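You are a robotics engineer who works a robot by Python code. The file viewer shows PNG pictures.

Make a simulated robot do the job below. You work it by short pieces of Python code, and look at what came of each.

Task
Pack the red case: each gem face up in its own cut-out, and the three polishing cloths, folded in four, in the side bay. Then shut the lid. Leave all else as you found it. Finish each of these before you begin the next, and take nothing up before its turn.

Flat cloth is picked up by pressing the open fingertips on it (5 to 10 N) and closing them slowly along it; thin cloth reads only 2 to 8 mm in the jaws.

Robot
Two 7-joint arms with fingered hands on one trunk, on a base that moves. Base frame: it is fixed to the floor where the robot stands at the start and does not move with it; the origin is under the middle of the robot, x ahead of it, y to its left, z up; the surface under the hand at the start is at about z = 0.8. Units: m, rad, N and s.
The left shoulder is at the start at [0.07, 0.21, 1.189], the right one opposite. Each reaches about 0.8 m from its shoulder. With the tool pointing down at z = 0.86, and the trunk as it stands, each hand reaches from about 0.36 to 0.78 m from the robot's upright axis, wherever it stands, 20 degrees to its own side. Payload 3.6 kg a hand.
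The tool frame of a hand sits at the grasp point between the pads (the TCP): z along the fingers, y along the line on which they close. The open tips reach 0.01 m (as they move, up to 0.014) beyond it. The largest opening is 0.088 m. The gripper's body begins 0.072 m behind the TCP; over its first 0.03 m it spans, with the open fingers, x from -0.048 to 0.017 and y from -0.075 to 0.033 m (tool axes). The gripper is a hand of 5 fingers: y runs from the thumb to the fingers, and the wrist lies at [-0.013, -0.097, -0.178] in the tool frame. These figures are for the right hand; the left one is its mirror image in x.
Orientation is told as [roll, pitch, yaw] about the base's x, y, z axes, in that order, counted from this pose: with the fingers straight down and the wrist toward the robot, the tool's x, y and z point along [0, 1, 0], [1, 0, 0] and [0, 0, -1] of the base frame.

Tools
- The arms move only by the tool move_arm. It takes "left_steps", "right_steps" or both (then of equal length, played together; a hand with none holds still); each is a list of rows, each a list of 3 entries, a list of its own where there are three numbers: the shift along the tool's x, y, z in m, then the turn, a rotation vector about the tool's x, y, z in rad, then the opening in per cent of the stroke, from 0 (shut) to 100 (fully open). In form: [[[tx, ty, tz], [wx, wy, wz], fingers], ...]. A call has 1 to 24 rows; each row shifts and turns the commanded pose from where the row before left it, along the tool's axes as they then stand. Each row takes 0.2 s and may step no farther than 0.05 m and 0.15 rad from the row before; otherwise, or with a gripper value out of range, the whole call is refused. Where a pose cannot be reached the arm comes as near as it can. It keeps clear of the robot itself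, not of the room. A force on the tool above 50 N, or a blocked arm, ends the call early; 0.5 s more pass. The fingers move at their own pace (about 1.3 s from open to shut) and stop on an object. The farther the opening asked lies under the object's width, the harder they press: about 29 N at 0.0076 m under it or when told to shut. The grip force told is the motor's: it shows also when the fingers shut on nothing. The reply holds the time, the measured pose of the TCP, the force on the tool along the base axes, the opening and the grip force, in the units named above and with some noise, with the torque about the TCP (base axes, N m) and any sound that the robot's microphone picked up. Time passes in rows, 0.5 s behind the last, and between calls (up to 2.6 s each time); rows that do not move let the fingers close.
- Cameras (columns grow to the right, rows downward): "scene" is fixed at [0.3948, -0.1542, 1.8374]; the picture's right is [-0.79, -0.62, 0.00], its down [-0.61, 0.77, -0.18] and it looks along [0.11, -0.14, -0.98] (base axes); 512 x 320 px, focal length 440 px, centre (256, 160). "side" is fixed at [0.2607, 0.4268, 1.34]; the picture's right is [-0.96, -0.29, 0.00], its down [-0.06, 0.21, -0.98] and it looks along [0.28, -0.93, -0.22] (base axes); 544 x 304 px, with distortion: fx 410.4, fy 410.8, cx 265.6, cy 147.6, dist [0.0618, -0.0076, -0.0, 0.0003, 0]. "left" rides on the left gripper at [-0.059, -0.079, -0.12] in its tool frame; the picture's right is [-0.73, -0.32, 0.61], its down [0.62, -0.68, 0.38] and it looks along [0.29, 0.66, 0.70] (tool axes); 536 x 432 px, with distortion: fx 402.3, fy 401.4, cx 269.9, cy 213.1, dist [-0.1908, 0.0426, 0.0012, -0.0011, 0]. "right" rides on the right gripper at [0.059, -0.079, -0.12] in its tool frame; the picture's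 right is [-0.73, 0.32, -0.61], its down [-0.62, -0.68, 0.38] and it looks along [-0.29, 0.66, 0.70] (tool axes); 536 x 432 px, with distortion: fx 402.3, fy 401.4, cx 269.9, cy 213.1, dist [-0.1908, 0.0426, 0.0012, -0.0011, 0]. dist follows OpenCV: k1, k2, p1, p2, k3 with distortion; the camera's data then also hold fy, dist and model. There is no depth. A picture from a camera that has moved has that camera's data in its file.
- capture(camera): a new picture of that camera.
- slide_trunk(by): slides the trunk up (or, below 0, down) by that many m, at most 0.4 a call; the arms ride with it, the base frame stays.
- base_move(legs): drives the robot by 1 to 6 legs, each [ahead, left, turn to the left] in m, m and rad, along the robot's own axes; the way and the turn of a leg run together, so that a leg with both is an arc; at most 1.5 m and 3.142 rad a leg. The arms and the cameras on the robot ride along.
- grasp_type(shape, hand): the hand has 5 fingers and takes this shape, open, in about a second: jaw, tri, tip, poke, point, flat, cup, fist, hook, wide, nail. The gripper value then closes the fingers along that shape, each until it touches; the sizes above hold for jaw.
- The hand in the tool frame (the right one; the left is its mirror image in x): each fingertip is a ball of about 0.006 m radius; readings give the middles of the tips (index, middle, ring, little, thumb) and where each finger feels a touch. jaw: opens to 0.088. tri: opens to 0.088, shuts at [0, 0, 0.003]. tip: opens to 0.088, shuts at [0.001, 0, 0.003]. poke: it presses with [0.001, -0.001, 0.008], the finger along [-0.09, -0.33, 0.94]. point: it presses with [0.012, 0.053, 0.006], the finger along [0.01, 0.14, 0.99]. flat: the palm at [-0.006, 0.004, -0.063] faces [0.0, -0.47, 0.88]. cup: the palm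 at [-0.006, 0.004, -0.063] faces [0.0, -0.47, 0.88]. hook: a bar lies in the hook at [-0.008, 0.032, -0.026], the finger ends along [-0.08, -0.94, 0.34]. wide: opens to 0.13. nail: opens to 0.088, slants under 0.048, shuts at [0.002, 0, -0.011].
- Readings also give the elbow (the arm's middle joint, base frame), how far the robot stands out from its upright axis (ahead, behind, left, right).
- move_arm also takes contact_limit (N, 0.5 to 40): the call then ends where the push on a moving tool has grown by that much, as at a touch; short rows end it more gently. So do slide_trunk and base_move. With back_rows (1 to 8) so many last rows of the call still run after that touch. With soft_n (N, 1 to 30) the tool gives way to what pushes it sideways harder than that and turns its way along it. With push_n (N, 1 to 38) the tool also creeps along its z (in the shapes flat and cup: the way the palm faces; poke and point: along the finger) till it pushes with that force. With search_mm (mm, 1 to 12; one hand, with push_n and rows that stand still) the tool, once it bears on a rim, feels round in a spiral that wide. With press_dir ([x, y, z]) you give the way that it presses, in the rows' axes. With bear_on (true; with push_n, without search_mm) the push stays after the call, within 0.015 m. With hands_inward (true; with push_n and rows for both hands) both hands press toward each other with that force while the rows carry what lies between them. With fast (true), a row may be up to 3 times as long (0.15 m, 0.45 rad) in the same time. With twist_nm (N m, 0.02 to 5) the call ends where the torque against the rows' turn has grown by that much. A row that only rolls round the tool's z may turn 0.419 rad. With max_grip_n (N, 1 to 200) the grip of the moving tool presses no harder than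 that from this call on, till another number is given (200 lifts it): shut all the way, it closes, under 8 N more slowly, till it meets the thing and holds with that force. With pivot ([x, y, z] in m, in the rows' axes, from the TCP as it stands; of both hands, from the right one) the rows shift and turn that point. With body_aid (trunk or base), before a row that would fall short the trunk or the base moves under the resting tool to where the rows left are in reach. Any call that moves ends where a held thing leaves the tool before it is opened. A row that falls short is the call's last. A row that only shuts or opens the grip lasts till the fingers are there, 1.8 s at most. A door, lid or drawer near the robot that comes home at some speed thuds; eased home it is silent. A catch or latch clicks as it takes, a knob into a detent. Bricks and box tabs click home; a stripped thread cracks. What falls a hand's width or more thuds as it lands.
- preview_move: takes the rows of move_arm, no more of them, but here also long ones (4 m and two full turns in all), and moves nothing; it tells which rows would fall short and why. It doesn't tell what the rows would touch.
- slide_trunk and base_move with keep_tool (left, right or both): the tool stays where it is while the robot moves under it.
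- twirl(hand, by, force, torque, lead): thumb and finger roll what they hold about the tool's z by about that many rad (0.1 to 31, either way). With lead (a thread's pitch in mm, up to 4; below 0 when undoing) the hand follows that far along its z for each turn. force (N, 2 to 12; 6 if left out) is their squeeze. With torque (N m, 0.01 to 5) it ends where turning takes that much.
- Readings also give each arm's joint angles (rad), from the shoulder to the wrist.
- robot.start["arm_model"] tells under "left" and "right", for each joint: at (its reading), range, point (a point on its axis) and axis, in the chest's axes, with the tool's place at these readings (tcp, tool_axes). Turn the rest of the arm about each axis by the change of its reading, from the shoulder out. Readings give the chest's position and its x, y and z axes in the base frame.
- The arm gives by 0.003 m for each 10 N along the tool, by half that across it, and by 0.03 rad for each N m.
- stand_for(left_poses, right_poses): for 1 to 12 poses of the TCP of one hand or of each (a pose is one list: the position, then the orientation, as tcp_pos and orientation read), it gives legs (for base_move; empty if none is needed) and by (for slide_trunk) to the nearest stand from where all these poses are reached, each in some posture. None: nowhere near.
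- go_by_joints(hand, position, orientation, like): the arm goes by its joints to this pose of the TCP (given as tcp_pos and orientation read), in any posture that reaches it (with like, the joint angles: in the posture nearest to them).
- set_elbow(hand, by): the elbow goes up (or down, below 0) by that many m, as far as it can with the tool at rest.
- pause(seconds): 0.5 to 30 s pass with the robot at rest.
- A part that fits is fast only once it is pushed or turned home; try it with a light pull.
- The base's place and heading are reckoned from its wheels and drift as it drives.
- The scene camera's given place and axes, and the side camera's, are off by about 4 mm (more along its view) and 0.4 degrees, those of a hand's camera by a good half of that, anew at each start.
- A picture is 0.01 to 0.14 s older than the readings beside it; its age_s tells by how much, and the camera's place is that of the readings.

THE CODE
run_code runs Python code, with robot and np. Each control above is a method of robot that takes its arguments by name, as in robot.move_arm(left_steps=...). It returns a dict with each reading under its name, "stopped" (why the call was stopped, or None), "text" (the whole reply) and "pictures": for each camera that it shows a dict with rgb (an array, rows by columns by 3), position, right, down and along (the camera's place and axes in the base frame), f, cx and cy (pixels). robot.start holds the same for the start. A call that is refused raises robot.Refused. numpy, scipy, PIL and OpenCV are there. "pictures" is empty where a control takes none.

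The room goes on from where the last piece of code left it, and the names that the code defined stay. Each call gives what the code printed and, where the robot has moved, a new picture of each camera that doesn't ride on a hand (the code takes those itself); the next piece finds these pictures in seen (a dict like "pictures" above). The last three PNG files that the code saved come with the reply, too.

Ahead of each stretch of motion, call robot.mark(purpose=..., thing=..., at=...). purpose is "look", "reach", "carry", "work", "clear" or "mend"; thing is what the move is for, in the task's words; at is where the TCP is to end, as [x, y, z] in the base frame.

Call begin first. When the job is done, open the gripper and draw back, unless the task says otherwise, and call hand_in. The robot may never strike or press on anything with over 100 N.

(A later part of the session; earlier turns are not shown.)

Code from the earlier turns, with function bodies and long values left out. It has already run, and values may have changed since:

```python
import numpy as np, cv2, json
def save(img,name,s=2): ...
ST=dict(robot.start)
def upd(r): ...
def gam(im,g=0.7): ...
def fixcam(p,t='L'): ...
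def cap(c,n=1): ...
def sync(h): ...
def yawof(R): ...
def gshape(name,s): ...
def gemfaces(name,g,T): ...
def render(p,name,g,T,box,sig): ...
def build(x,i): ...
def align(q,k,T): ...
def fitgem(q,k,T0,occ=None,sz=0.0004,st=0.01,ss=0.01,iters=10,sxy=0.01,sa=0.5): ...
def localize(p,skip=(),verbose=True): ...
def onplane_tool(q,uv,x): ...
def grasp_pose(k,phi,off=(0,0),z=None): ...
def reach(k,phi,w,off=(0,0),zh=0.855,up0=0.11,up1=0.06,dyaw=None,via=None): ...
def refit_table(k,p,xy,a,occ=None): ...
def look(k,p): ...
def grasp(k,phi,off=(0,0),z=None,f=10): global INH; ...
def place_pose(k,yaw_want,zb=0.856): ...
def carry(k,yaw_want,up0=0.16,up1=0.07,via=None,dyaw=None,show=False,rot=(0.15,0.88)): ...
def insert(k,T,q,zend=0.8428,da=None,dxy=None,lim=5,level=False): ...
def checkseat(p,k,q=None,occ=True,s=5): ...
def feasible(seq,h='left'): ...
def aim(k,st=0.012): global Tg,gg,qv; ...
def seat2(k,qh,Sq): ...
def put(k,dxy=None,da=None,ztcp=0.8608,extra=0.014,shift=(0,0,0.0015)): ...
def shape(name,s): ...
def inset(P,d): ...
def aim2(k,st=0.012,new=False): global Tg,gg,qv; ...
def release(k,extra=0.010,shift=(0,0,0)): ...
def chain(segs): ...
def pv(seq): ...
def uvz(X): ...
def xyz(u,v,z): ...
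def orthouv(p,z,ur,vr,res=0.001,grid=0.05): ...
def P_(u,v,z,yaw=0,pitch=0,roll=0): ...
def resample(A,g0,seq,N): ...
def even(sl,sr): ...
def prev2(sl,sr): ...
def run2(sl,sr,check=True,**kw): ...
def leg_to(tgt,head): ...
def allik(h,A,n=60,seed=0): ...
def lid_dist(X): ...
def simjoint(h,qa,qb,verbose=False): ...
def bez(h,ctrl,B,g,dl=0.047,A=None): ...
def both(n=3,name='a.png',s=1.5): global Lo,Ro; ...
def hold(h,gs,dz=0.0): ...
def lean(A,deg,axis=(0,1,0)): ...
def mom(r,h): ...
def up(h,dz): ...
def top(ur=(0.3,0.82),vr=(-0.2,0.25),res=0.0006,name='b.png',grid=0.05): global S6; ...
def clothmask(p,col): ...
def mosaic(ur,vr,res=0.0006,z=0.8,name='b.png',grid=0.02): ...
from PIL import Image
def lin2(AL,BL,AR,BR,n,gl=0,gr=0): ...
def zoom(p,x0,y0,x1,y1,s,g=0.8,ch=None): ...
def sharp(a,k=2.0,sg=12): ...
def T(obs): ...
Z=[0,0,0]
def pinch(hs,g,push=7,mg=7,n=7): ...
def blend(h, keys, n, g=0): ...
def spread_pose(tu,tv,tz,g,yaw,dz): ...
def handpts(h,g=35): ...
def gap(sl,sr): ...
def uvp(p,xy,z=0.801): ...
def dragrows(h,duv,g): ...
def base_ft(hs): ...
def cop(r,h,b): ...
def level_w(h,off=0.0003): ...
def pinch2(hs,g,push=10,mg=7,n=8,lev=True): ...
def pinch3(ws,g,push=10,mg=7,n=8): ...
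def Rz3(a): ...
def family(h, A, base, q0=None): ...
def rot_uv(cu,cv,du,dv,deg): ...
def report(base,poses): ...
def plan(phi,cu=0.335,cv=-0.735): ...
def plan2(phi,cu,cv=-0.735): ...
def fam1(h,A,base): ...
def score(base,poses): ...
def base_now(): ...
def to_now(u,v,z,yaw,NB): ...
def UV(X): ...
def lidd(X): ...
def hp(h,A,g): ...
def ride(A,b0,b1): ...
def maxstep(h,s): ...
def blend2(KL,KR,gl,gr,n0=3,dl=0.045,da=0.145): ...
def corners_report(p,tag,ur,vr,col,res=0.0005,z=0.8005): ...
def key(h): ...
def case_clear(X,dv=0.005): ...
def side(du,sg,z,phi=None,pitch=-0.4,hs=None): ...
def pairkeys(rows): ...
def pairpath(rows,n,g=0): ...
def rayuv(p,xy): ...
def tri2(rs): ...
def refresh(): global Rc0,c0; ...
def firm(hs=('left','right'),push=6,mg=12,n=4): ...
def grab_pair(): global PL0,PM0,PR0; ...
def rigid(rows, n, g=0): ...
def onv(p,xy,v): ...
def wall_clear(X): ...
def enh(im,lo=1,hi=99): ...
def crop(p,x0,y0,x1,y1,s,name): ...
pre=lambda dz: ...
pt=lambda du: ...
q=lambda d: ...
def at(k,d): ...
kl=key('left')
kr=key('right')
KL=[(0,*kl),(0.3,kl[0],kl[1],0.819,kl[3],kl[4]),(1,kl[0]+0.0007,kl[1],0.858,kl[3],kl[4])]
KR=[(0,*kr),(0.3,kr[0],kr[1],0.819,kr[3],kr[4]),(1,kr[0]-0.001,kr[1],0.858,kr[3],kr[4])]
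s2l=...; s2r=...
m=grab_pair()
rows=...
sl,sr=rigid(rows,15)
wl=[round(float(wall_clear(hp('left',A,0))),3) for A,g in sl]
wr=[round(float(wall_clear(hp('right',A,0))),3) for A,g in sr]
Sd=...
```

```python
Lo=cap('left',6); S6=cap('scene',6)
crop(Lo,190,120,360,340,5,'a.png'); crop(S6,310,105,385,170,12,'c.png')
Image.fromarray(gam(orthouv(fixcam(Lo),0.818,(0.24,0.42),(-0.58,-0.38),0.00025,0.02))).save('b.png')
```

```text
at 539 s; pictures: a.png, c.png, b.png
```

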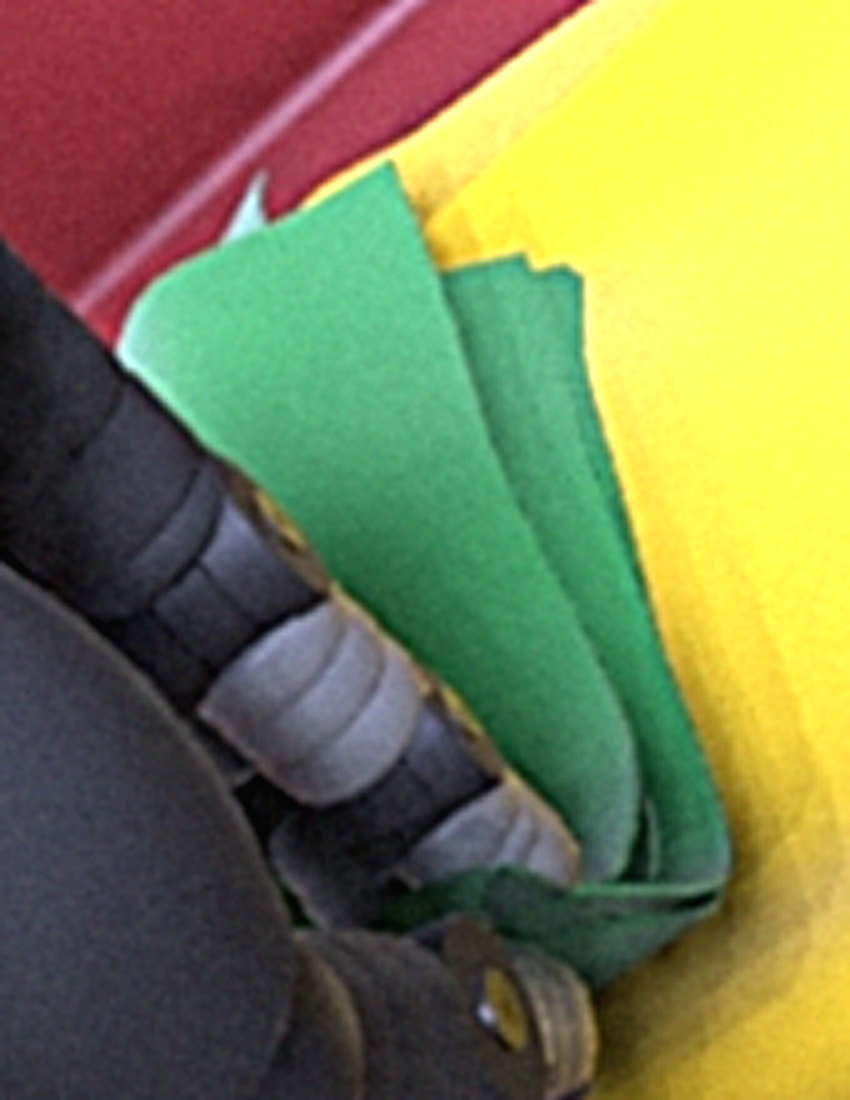

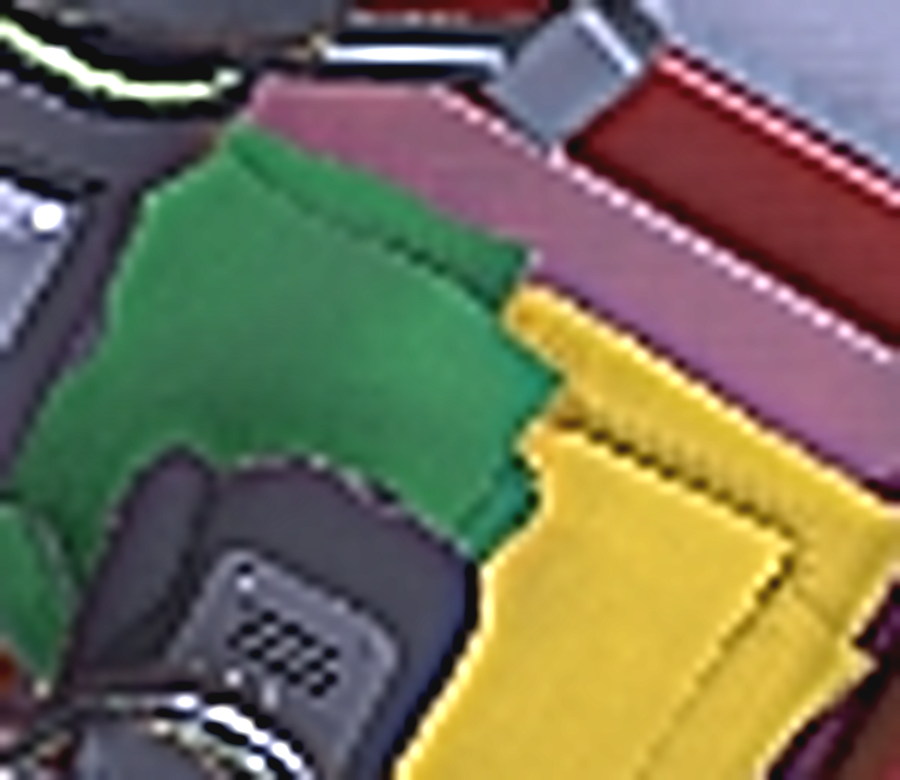

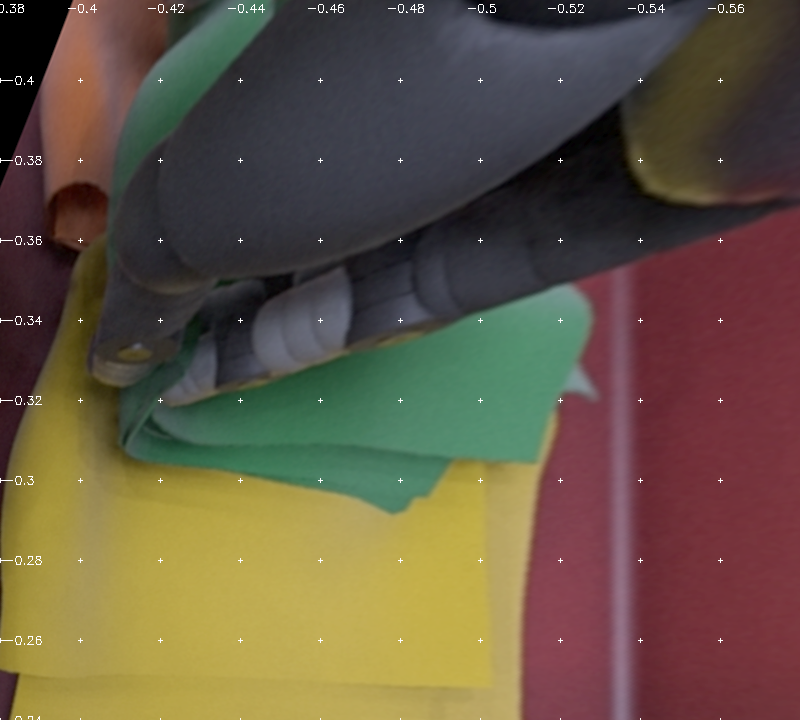

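```python
robot.mark(purpose='work',thing='green polishing cloth (even the halves)',at=list(map(float,xyz(0.365,-0.46,0.845))))
sync('left'); sync('right'); kl=key('left'); kr=key('right'); print(np.round(kl,3),np.round(kr,3))
KL=[(0,*kl),(0.2,kl[0],kl[1]-0.001,0.845,kl[3],kl[4]),(0.38,kl[0],kl[1]+0.001,0.853,kl[3],kl[4]),(0.58,kl[0]+0.001,kl[1]-0.004,0.874,kl[3],kl[4]),(0.85,0.322,-0.452,0.872,-90,-0.5),(1,0.323,-0.459,0.858,-90,-0.5)]
KR=[(0,*kr),(0.2,kr[0],kr[1]+0.002,0.844,kr[3],kr[4]),(0.38,kr[0],kr[1]+0.008,0.851,kr[3],kr[4]),(0.58,kr[0]+0.001,kr[1]+0.002,0.874,kr[3],kr[4]),(0.85,0.408,-0.452,0.872,90,-0.5),(1,0.409,-0.459,0.858,90,-0.5)]
sl=blend('left',KL,11,17); sr=blend('right',KR,11,17)
wl=[round(float(wall_clear(hp('left',A,g))),3) for A,g in sl]; wr=[round(float(wall_clear(hp('right',A,g))),3) for A,g in sr]; print(wl,wr,gap(sl,sr))
if min(wl)>0.0015 and min(wr)>0.003:
    r=run2(sl,sr)
    both(4); top((0.18,0.56),(-0.62,-0.32),0.0005,'b.png',0.02); mosaic((0.26,0.48),(-0.58,-0.36),0.0003,0.825,'c.png',0.02)
```

```text
[  0.317  -0.413   0.845 -89.017  -0.917] [ 0.403 -0.416  0.846 90.835 -0.974]
[0.003, 0.004, 0.003, 0.002, 0.003, 0.007, 0.013, 0.026, 0.039, 0.045, 0.049] [0.009, 0.008, 0.005, 0.001, 0.007, 0.017, 0.023, 0.035, 0.047, 0.051, 0.048] [0.018 0.018 0.018 0.018 0.018 0.018 0.018 0.018 0.018 0.018 0.018]
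at 539 s; pictures: none, as the robot has not moved
```

```python
KL=[(0,*kl),(0.2,kl[0],kl[1]-0.002,0.845,kl[3],kl[4]),(0.38,kl[0],kl[1]-0.001,0.853,kl[3],kl[4]),(0.58,kl[0]+0.001,kl[1]-0.005,0.874,kl[3],kl[4]),(0.85,0.322,-0.452,0.872,-90,-0.5),(1,0.323,-0.459,0.858,-90,-0.5)]
KR=[(0,*kr),(0.2,kr[0],kr[1]+0.001,0.844,kr[3],kr[4]),(0.38,kr[0],kr[1]+0.004,0.851,kr[3],kr[4]),(0.58,kr[0]+0.001,kr[1]+0.000,0.874,kr[3],kr[4]),(0.85,0.408,-0.452,0.872,90,-0.5),(1,0.409,-0.459,0.858,90,-0.5)]
sl=blend('left',KL,11,17); sr=blend('right',KR,11,17)
wl=[round(float(wall_clear(hp('left',A,g))),3) for A,g in sl]; wr=[round(float(wall_clear(hp('right',A,g))),3) for A,g in sr]; print(wl,wr)
if min(wl)>0.0025 and min(wr)>0.003:
    r=run2(sl,sr)
    both(4); top((0.18,0.56),(-0.62,-0.32),0.0005,'b.png',0.02); mosaic((0.26,0.48),(-0.58,-0.36),0.0003,0.825,'c.png',0.02)
```

```text
[0.004, 0.005, 0.004, 0.004, 0.005, 0.008, 0.014, 0.026, 0.039, 0.045, 0.049] [0.009, 0.008, 0.007, 0.005, 0.009, 0.019, 0.024, 0.035, 0.047, 0.051, 0.048]
left uvz [ 0.323 -0.459  0.858] err [-0.3 -0.3  0.4] rpy [  0.2  -0.6 -83.7] F [0.1, -0.2, -0.1] w 0.0158 gf 0.0 elbow [ 0.337 -0.085  1.133] touch None
right uvz [ 0.409 -0.459  0.858] err [ 0.5 -0.1 -0.1] rpy [ 0.  -0.3 96.7] F [0.1, -0.3, 0.8] w 0.0148 gf 0.0 elbow [ 0.216 -0.747  1.123] touch None
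t 541.3 stop None ['stands out: [0.56, 0.27, 0.5, 0.3]']
at 541 s; pictures: scene, side, a.png, b.png, c.png
```

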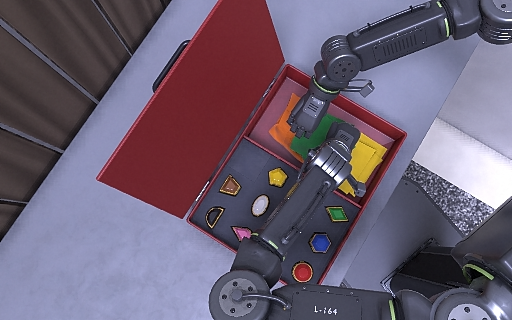

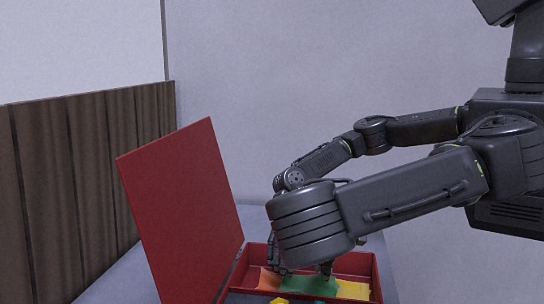

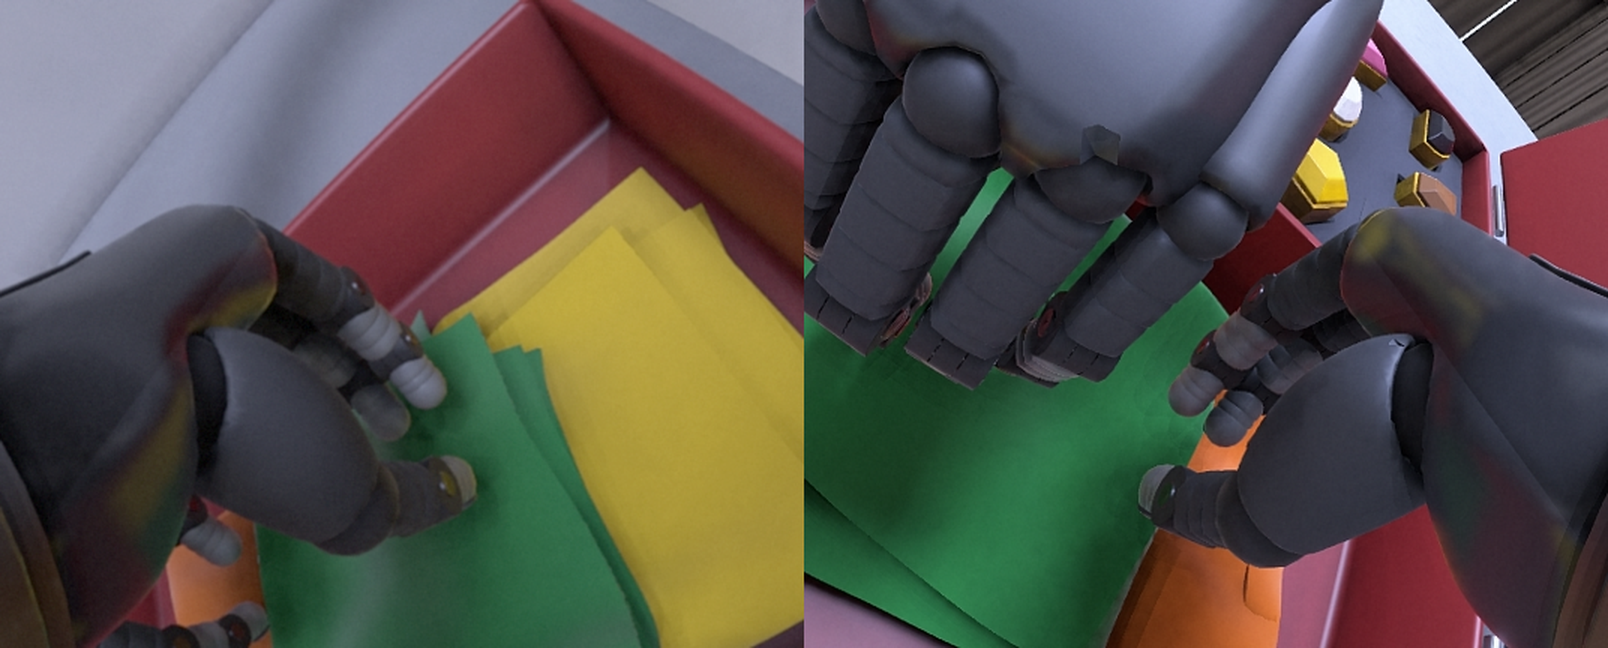

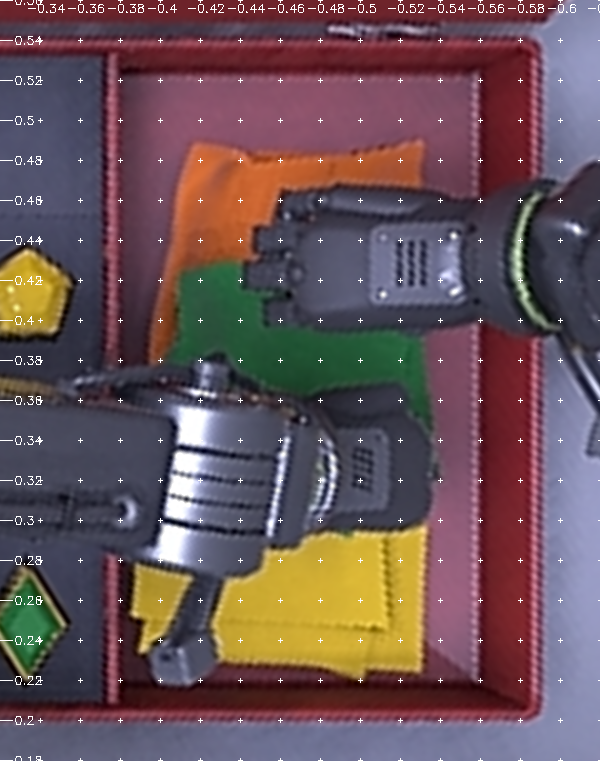

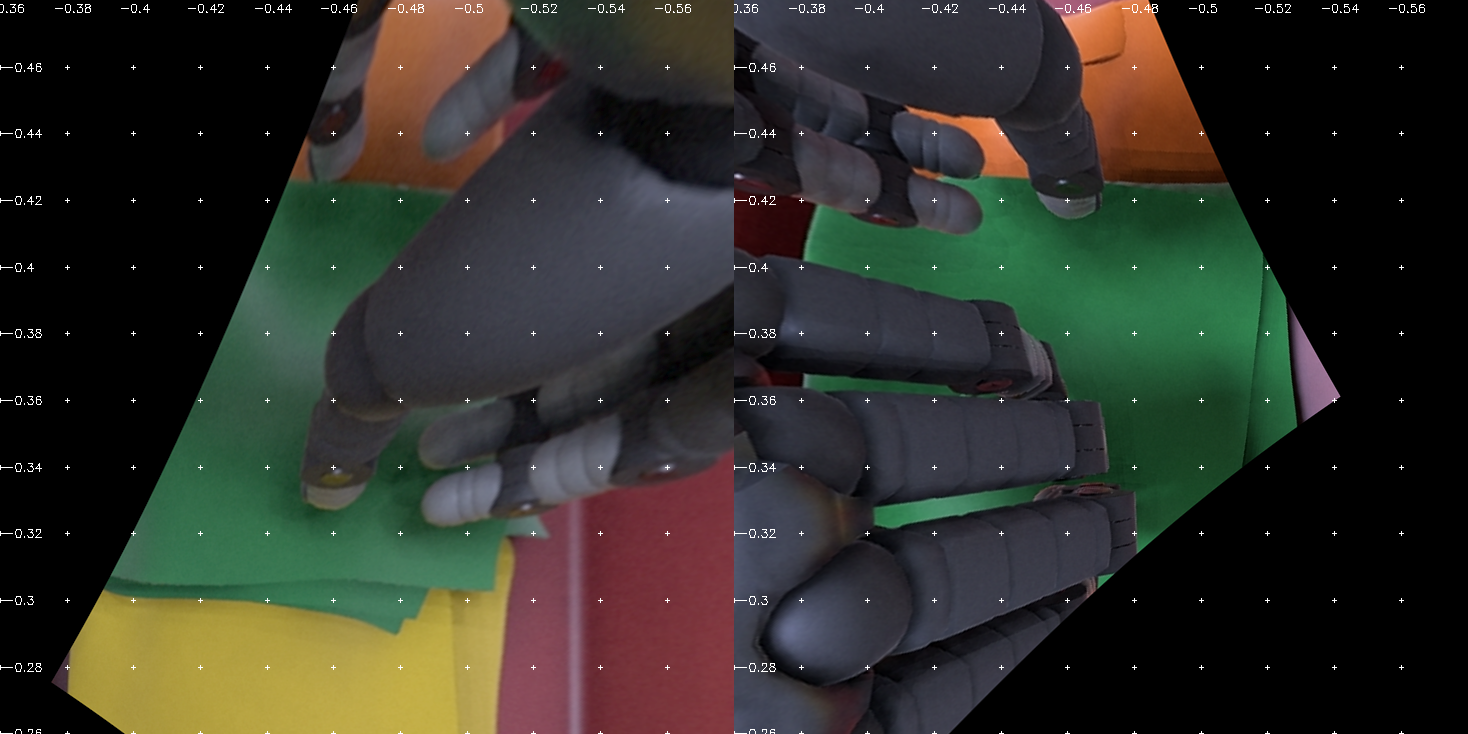

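```python
robot.mark(purpose='work',thing='green polishing cloth (even the halves)',at=list(map(float,xyz(0.366,-0.43,0.823))))
kl=key('left'); kr=key('right')
sl,sr=blend2([(0,*kl),(1,0.323,-0.462,0.827,-90,-0.5)],[(0,*kr),(1,0.409,-0.462,0.827,90,-0.5)],17,17,n0=3)
r=run2(sl,sr)
r=upd(robot.move_arm(left_steps=[[Z,Z,17]]*6,right_steps=[[Z,Z,17]]*6,push_n=3,bear_on=True)); sync('left'); sync('right')
print(r['stopped'],[(uvz(r[h+'_tcp_pos']),r[h+'_force']) for h in ('left','right')])
both(3); top((0.18,0.56),(-0.62,-0.32),0.0005,'b.png',0.02)
```

```text
left uvz [ 0.323 -0.463  0.829] err [ 0.2 -0.9  2.1] rpy [  0.3  -0.7 -83.7] F [0.8, 0.4, 5.4] w 0.016 gf 0.1 elbow [ 0.337 -0.093  1.116] touch None
right uvz [ 0.409 -0.462  0.827] err [ 0.2 -0.1 -0.2] rpy [ 0.  -0.3 96.7] F [0.9, 0.7, 1.0] w 0.0148 gf 0.1 elbow [ 0.213 -0.74   1.102] touch None
t 542.4 stop None ['stands out: [0.56, 0.27, 0.5, 0.3]']
None [(array([ 0.323, -0.463,  0.83 ]), [0.9, 0.5, 3.7]), (array([ 0.409, -0.462,  0.825]), [0.7, 0.7, 1.0])]
at 544 s; pictures: scene, side, a.png, b.png
```

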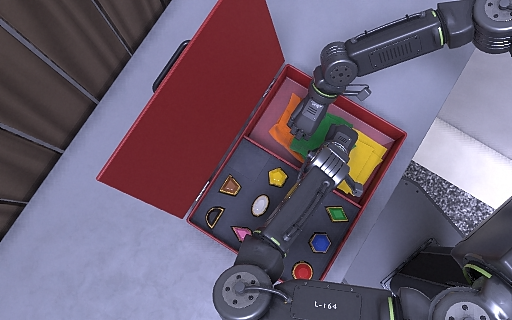

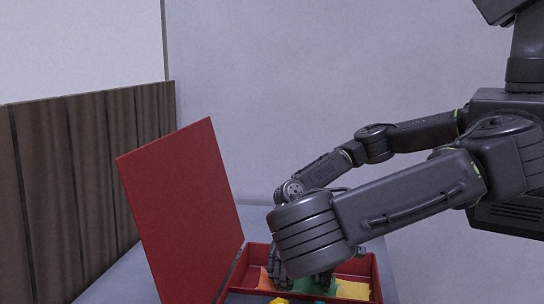

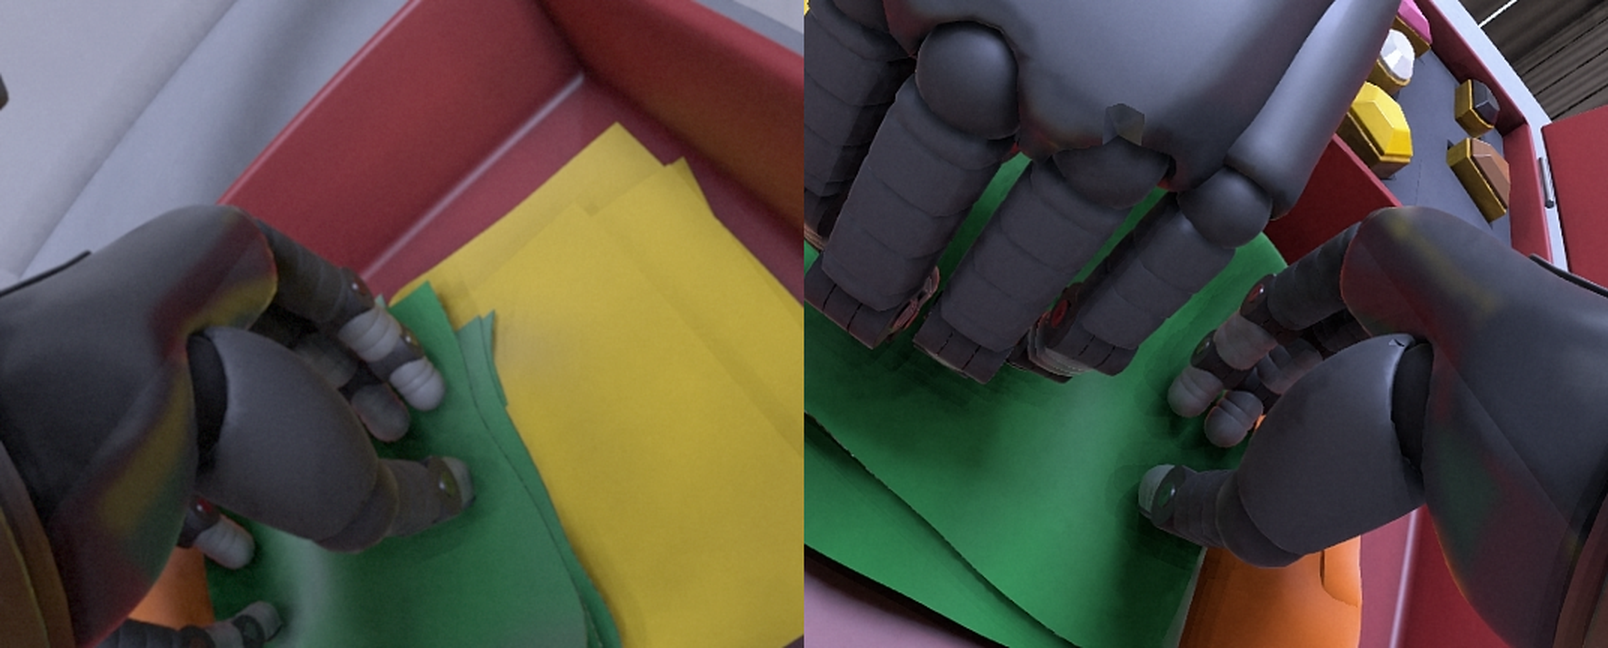

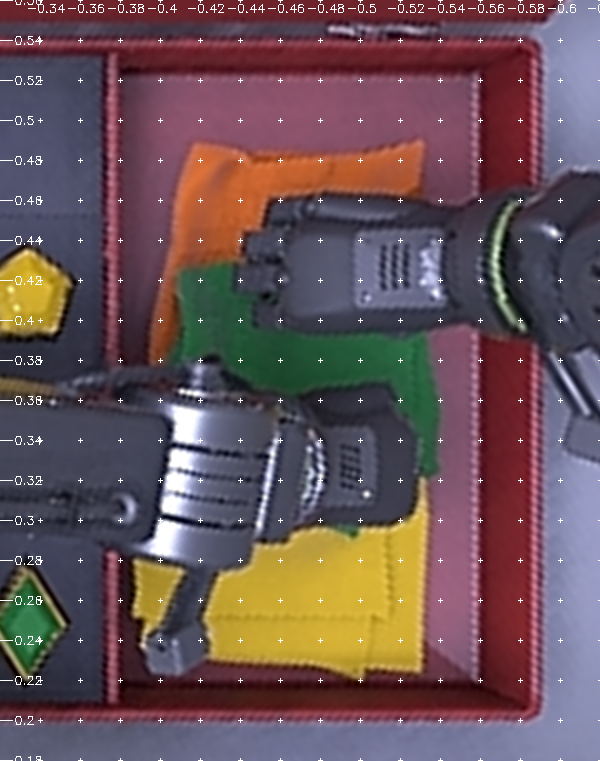

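```python
d=[(0,0.005)]*3
L=[[Z,Z,17]]*3+dragrows('left',d,17); R_=[[[0,0,0.002],Z,17]]+[[Z,Z,17]]*2+dragrows('right',d,17)
r=upd(robot.move_arm(left_steps=L,right_steps=R_,push_n=3,bear_on=True)); sync('left'); sync('right')
print(r['stopped'],[(uvz(r[h+'_tcp_pos']),r[h+'_force']) for h in ('left','right')])
both(4); top((0.18,0.56),(-0.62,-0.32),0.0005,'b.png',0.02); mosaic((0.26,0.48),(-0.58,-0.36),0.0003,0.82,'c.png',0.02)
```

```text
None [(array([ 0.323, -0.447,  0.829]), [-0.2, -0.4, 0.2]), (array([ 0.409, -0.447,  0.822]), [0.9, 0.8, 0.9])]
at 546 s; pictures: scene, side, a.png, b.png, c.png
```

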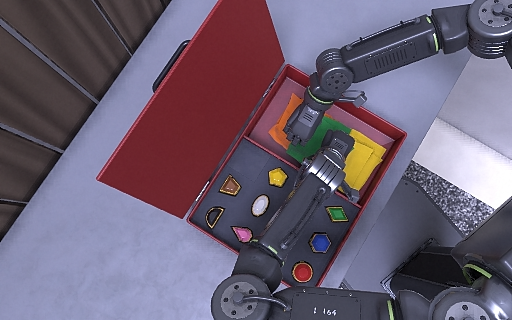

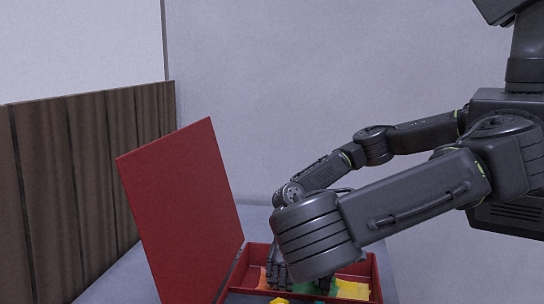

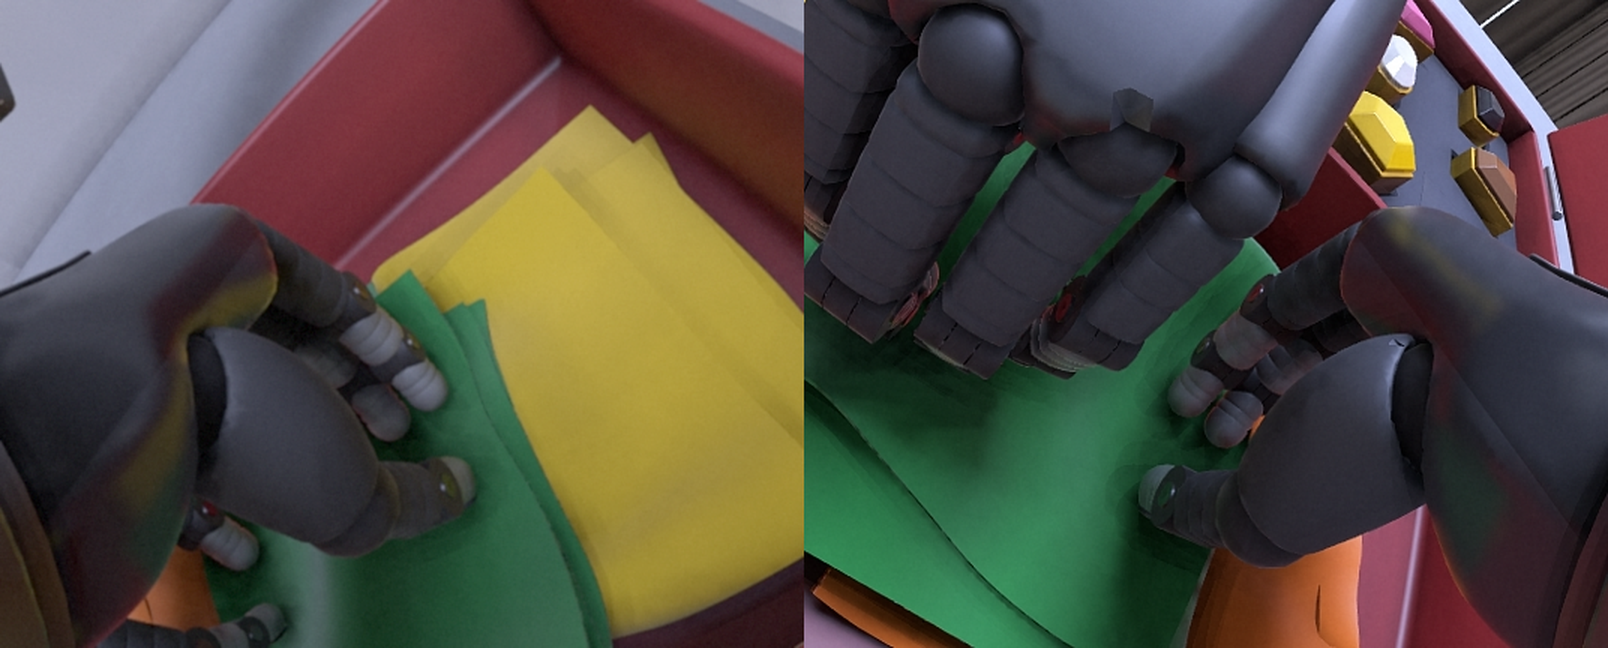

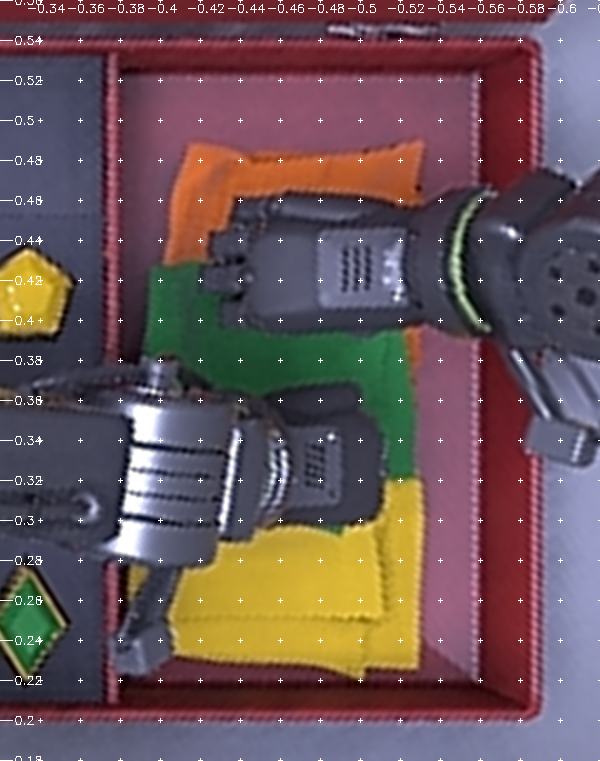

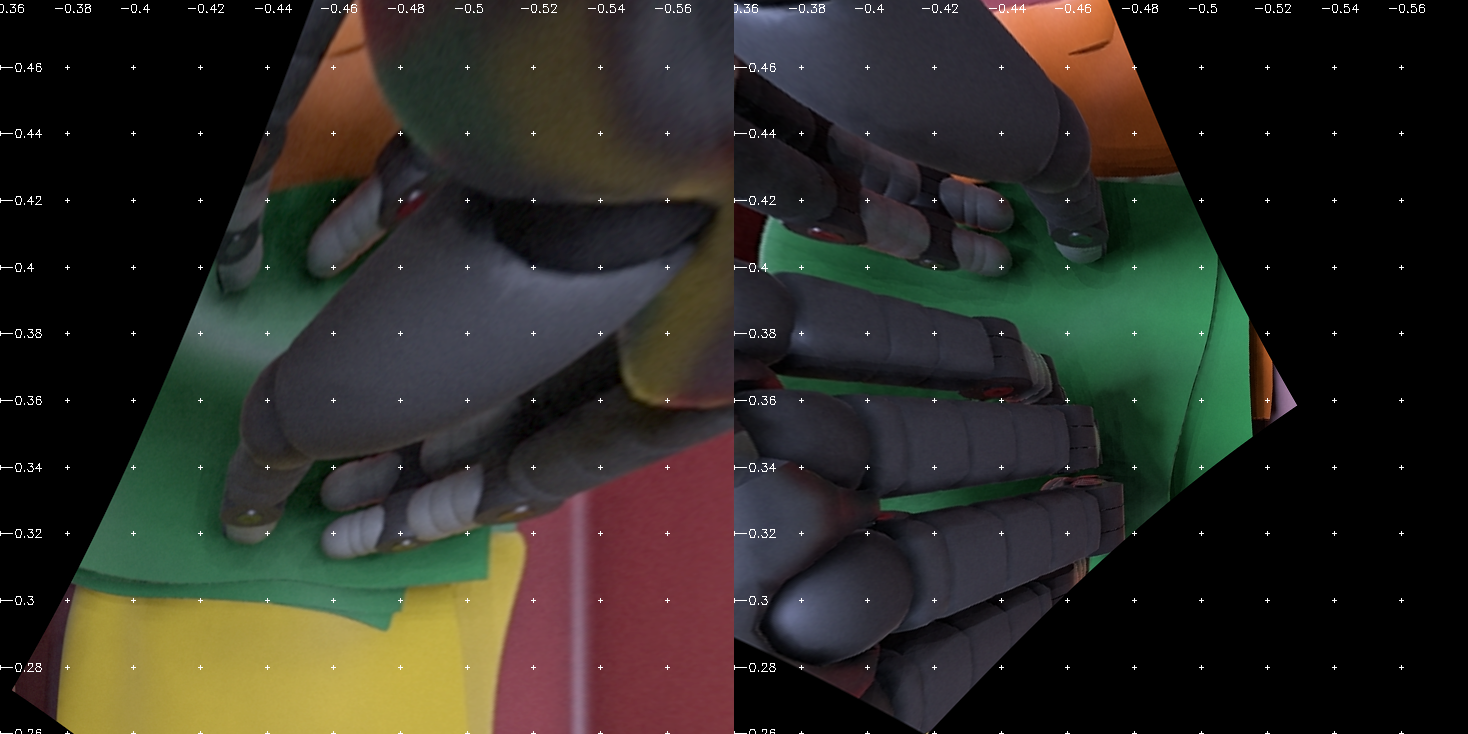

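```python
d=[(0,0.005)]*3
r=upd(robot.move_arm(left_steps=dragrows('left',d,17),right_steps=dragrows('right',d,17),push_n=2)); sync('left'); sync('right')
print(r['stopped'],[(uvz(r[h+'_tcp_pos']),r[h+'_force']) for h in ('left','right')])
both(4); top((0.18,0.56),(-0.62,-0.32),0.0005,'b.png',0.02); mosaic((0.26,0.48),(-0.58,-0.36),0.0003,0.82,'c.png',0.02)
```

```text
None [(array([ 0.323, -0.433,  0.827]), [0.0, -0.1, -0.3]), (array([ 0.409, -0.433,  0.822]), [0.7, 0.2, 1.1])]
at 548 s; pictures: scene, side, a.png, b.png, c.png
```

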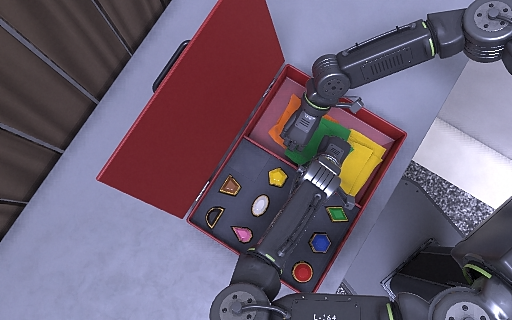

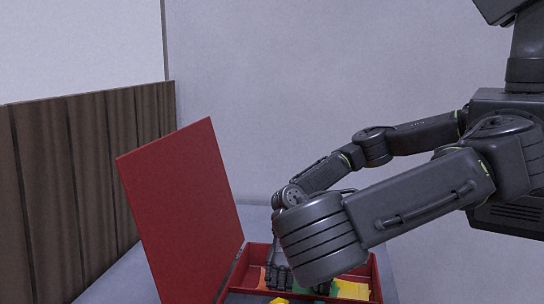

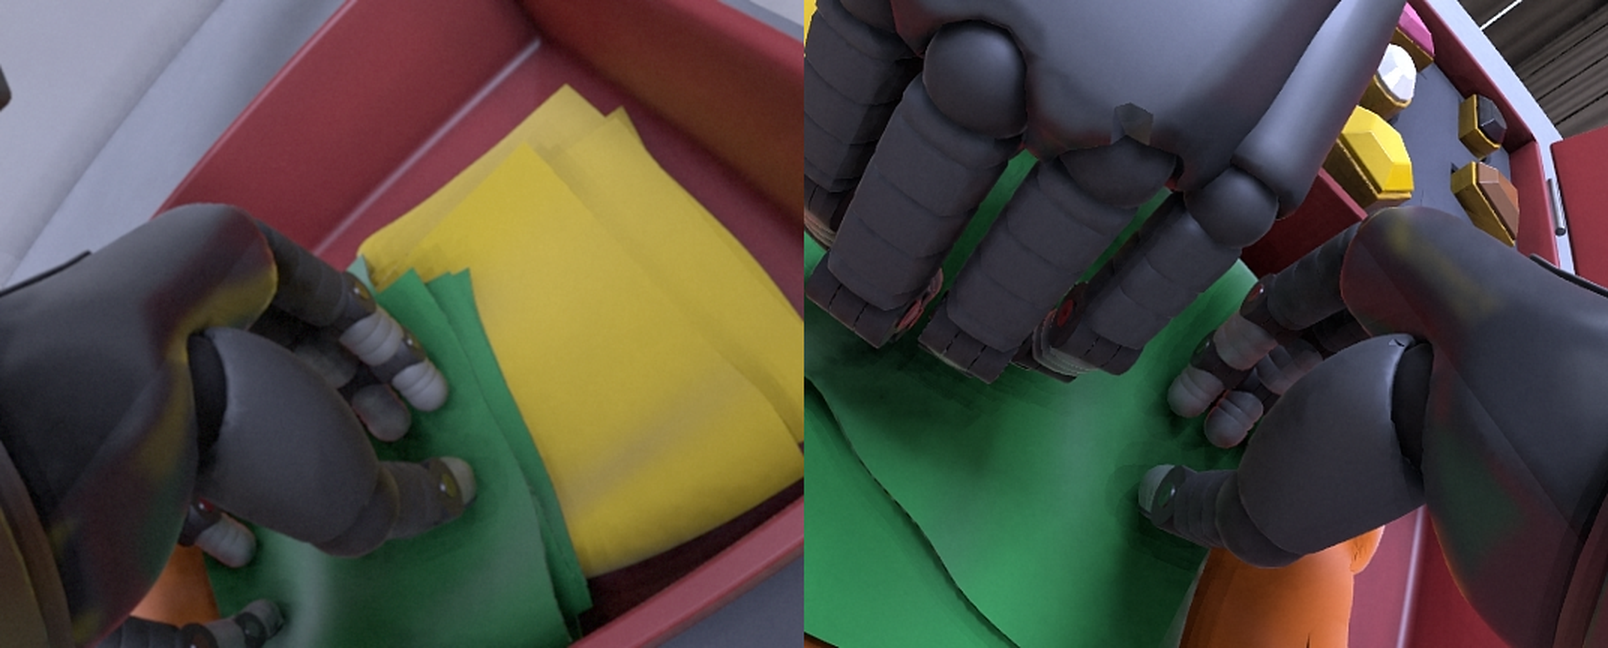

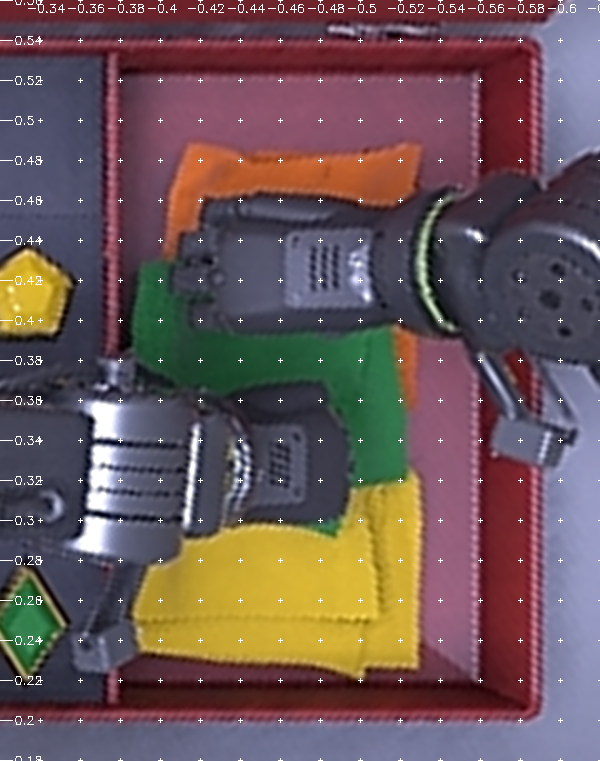

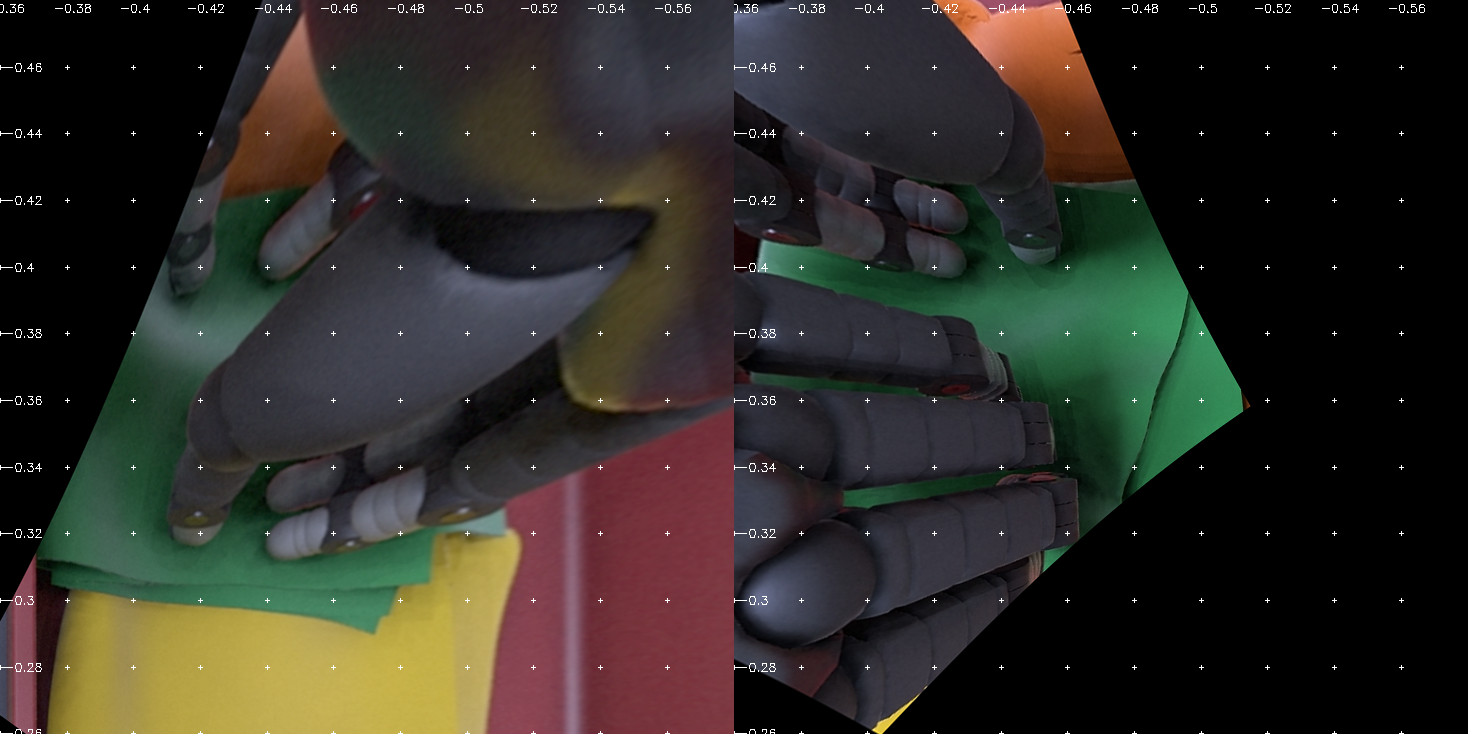

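```python
S6=cap('scene',8); crop(S6,80,0,300,230,4.5,'a.png'); crop(S6,135,25,205,105,12,'b.png')
Sd=cap('side',6); crop(Sd,100,100,280,304,5,'c.png')
pS=fixcam(S6,'S'); print(uvz(pS['position']))
```

```text
[ 0.378 -0.193  1.835]
at 548 s; pictures: a.png, b.png, c.png
```

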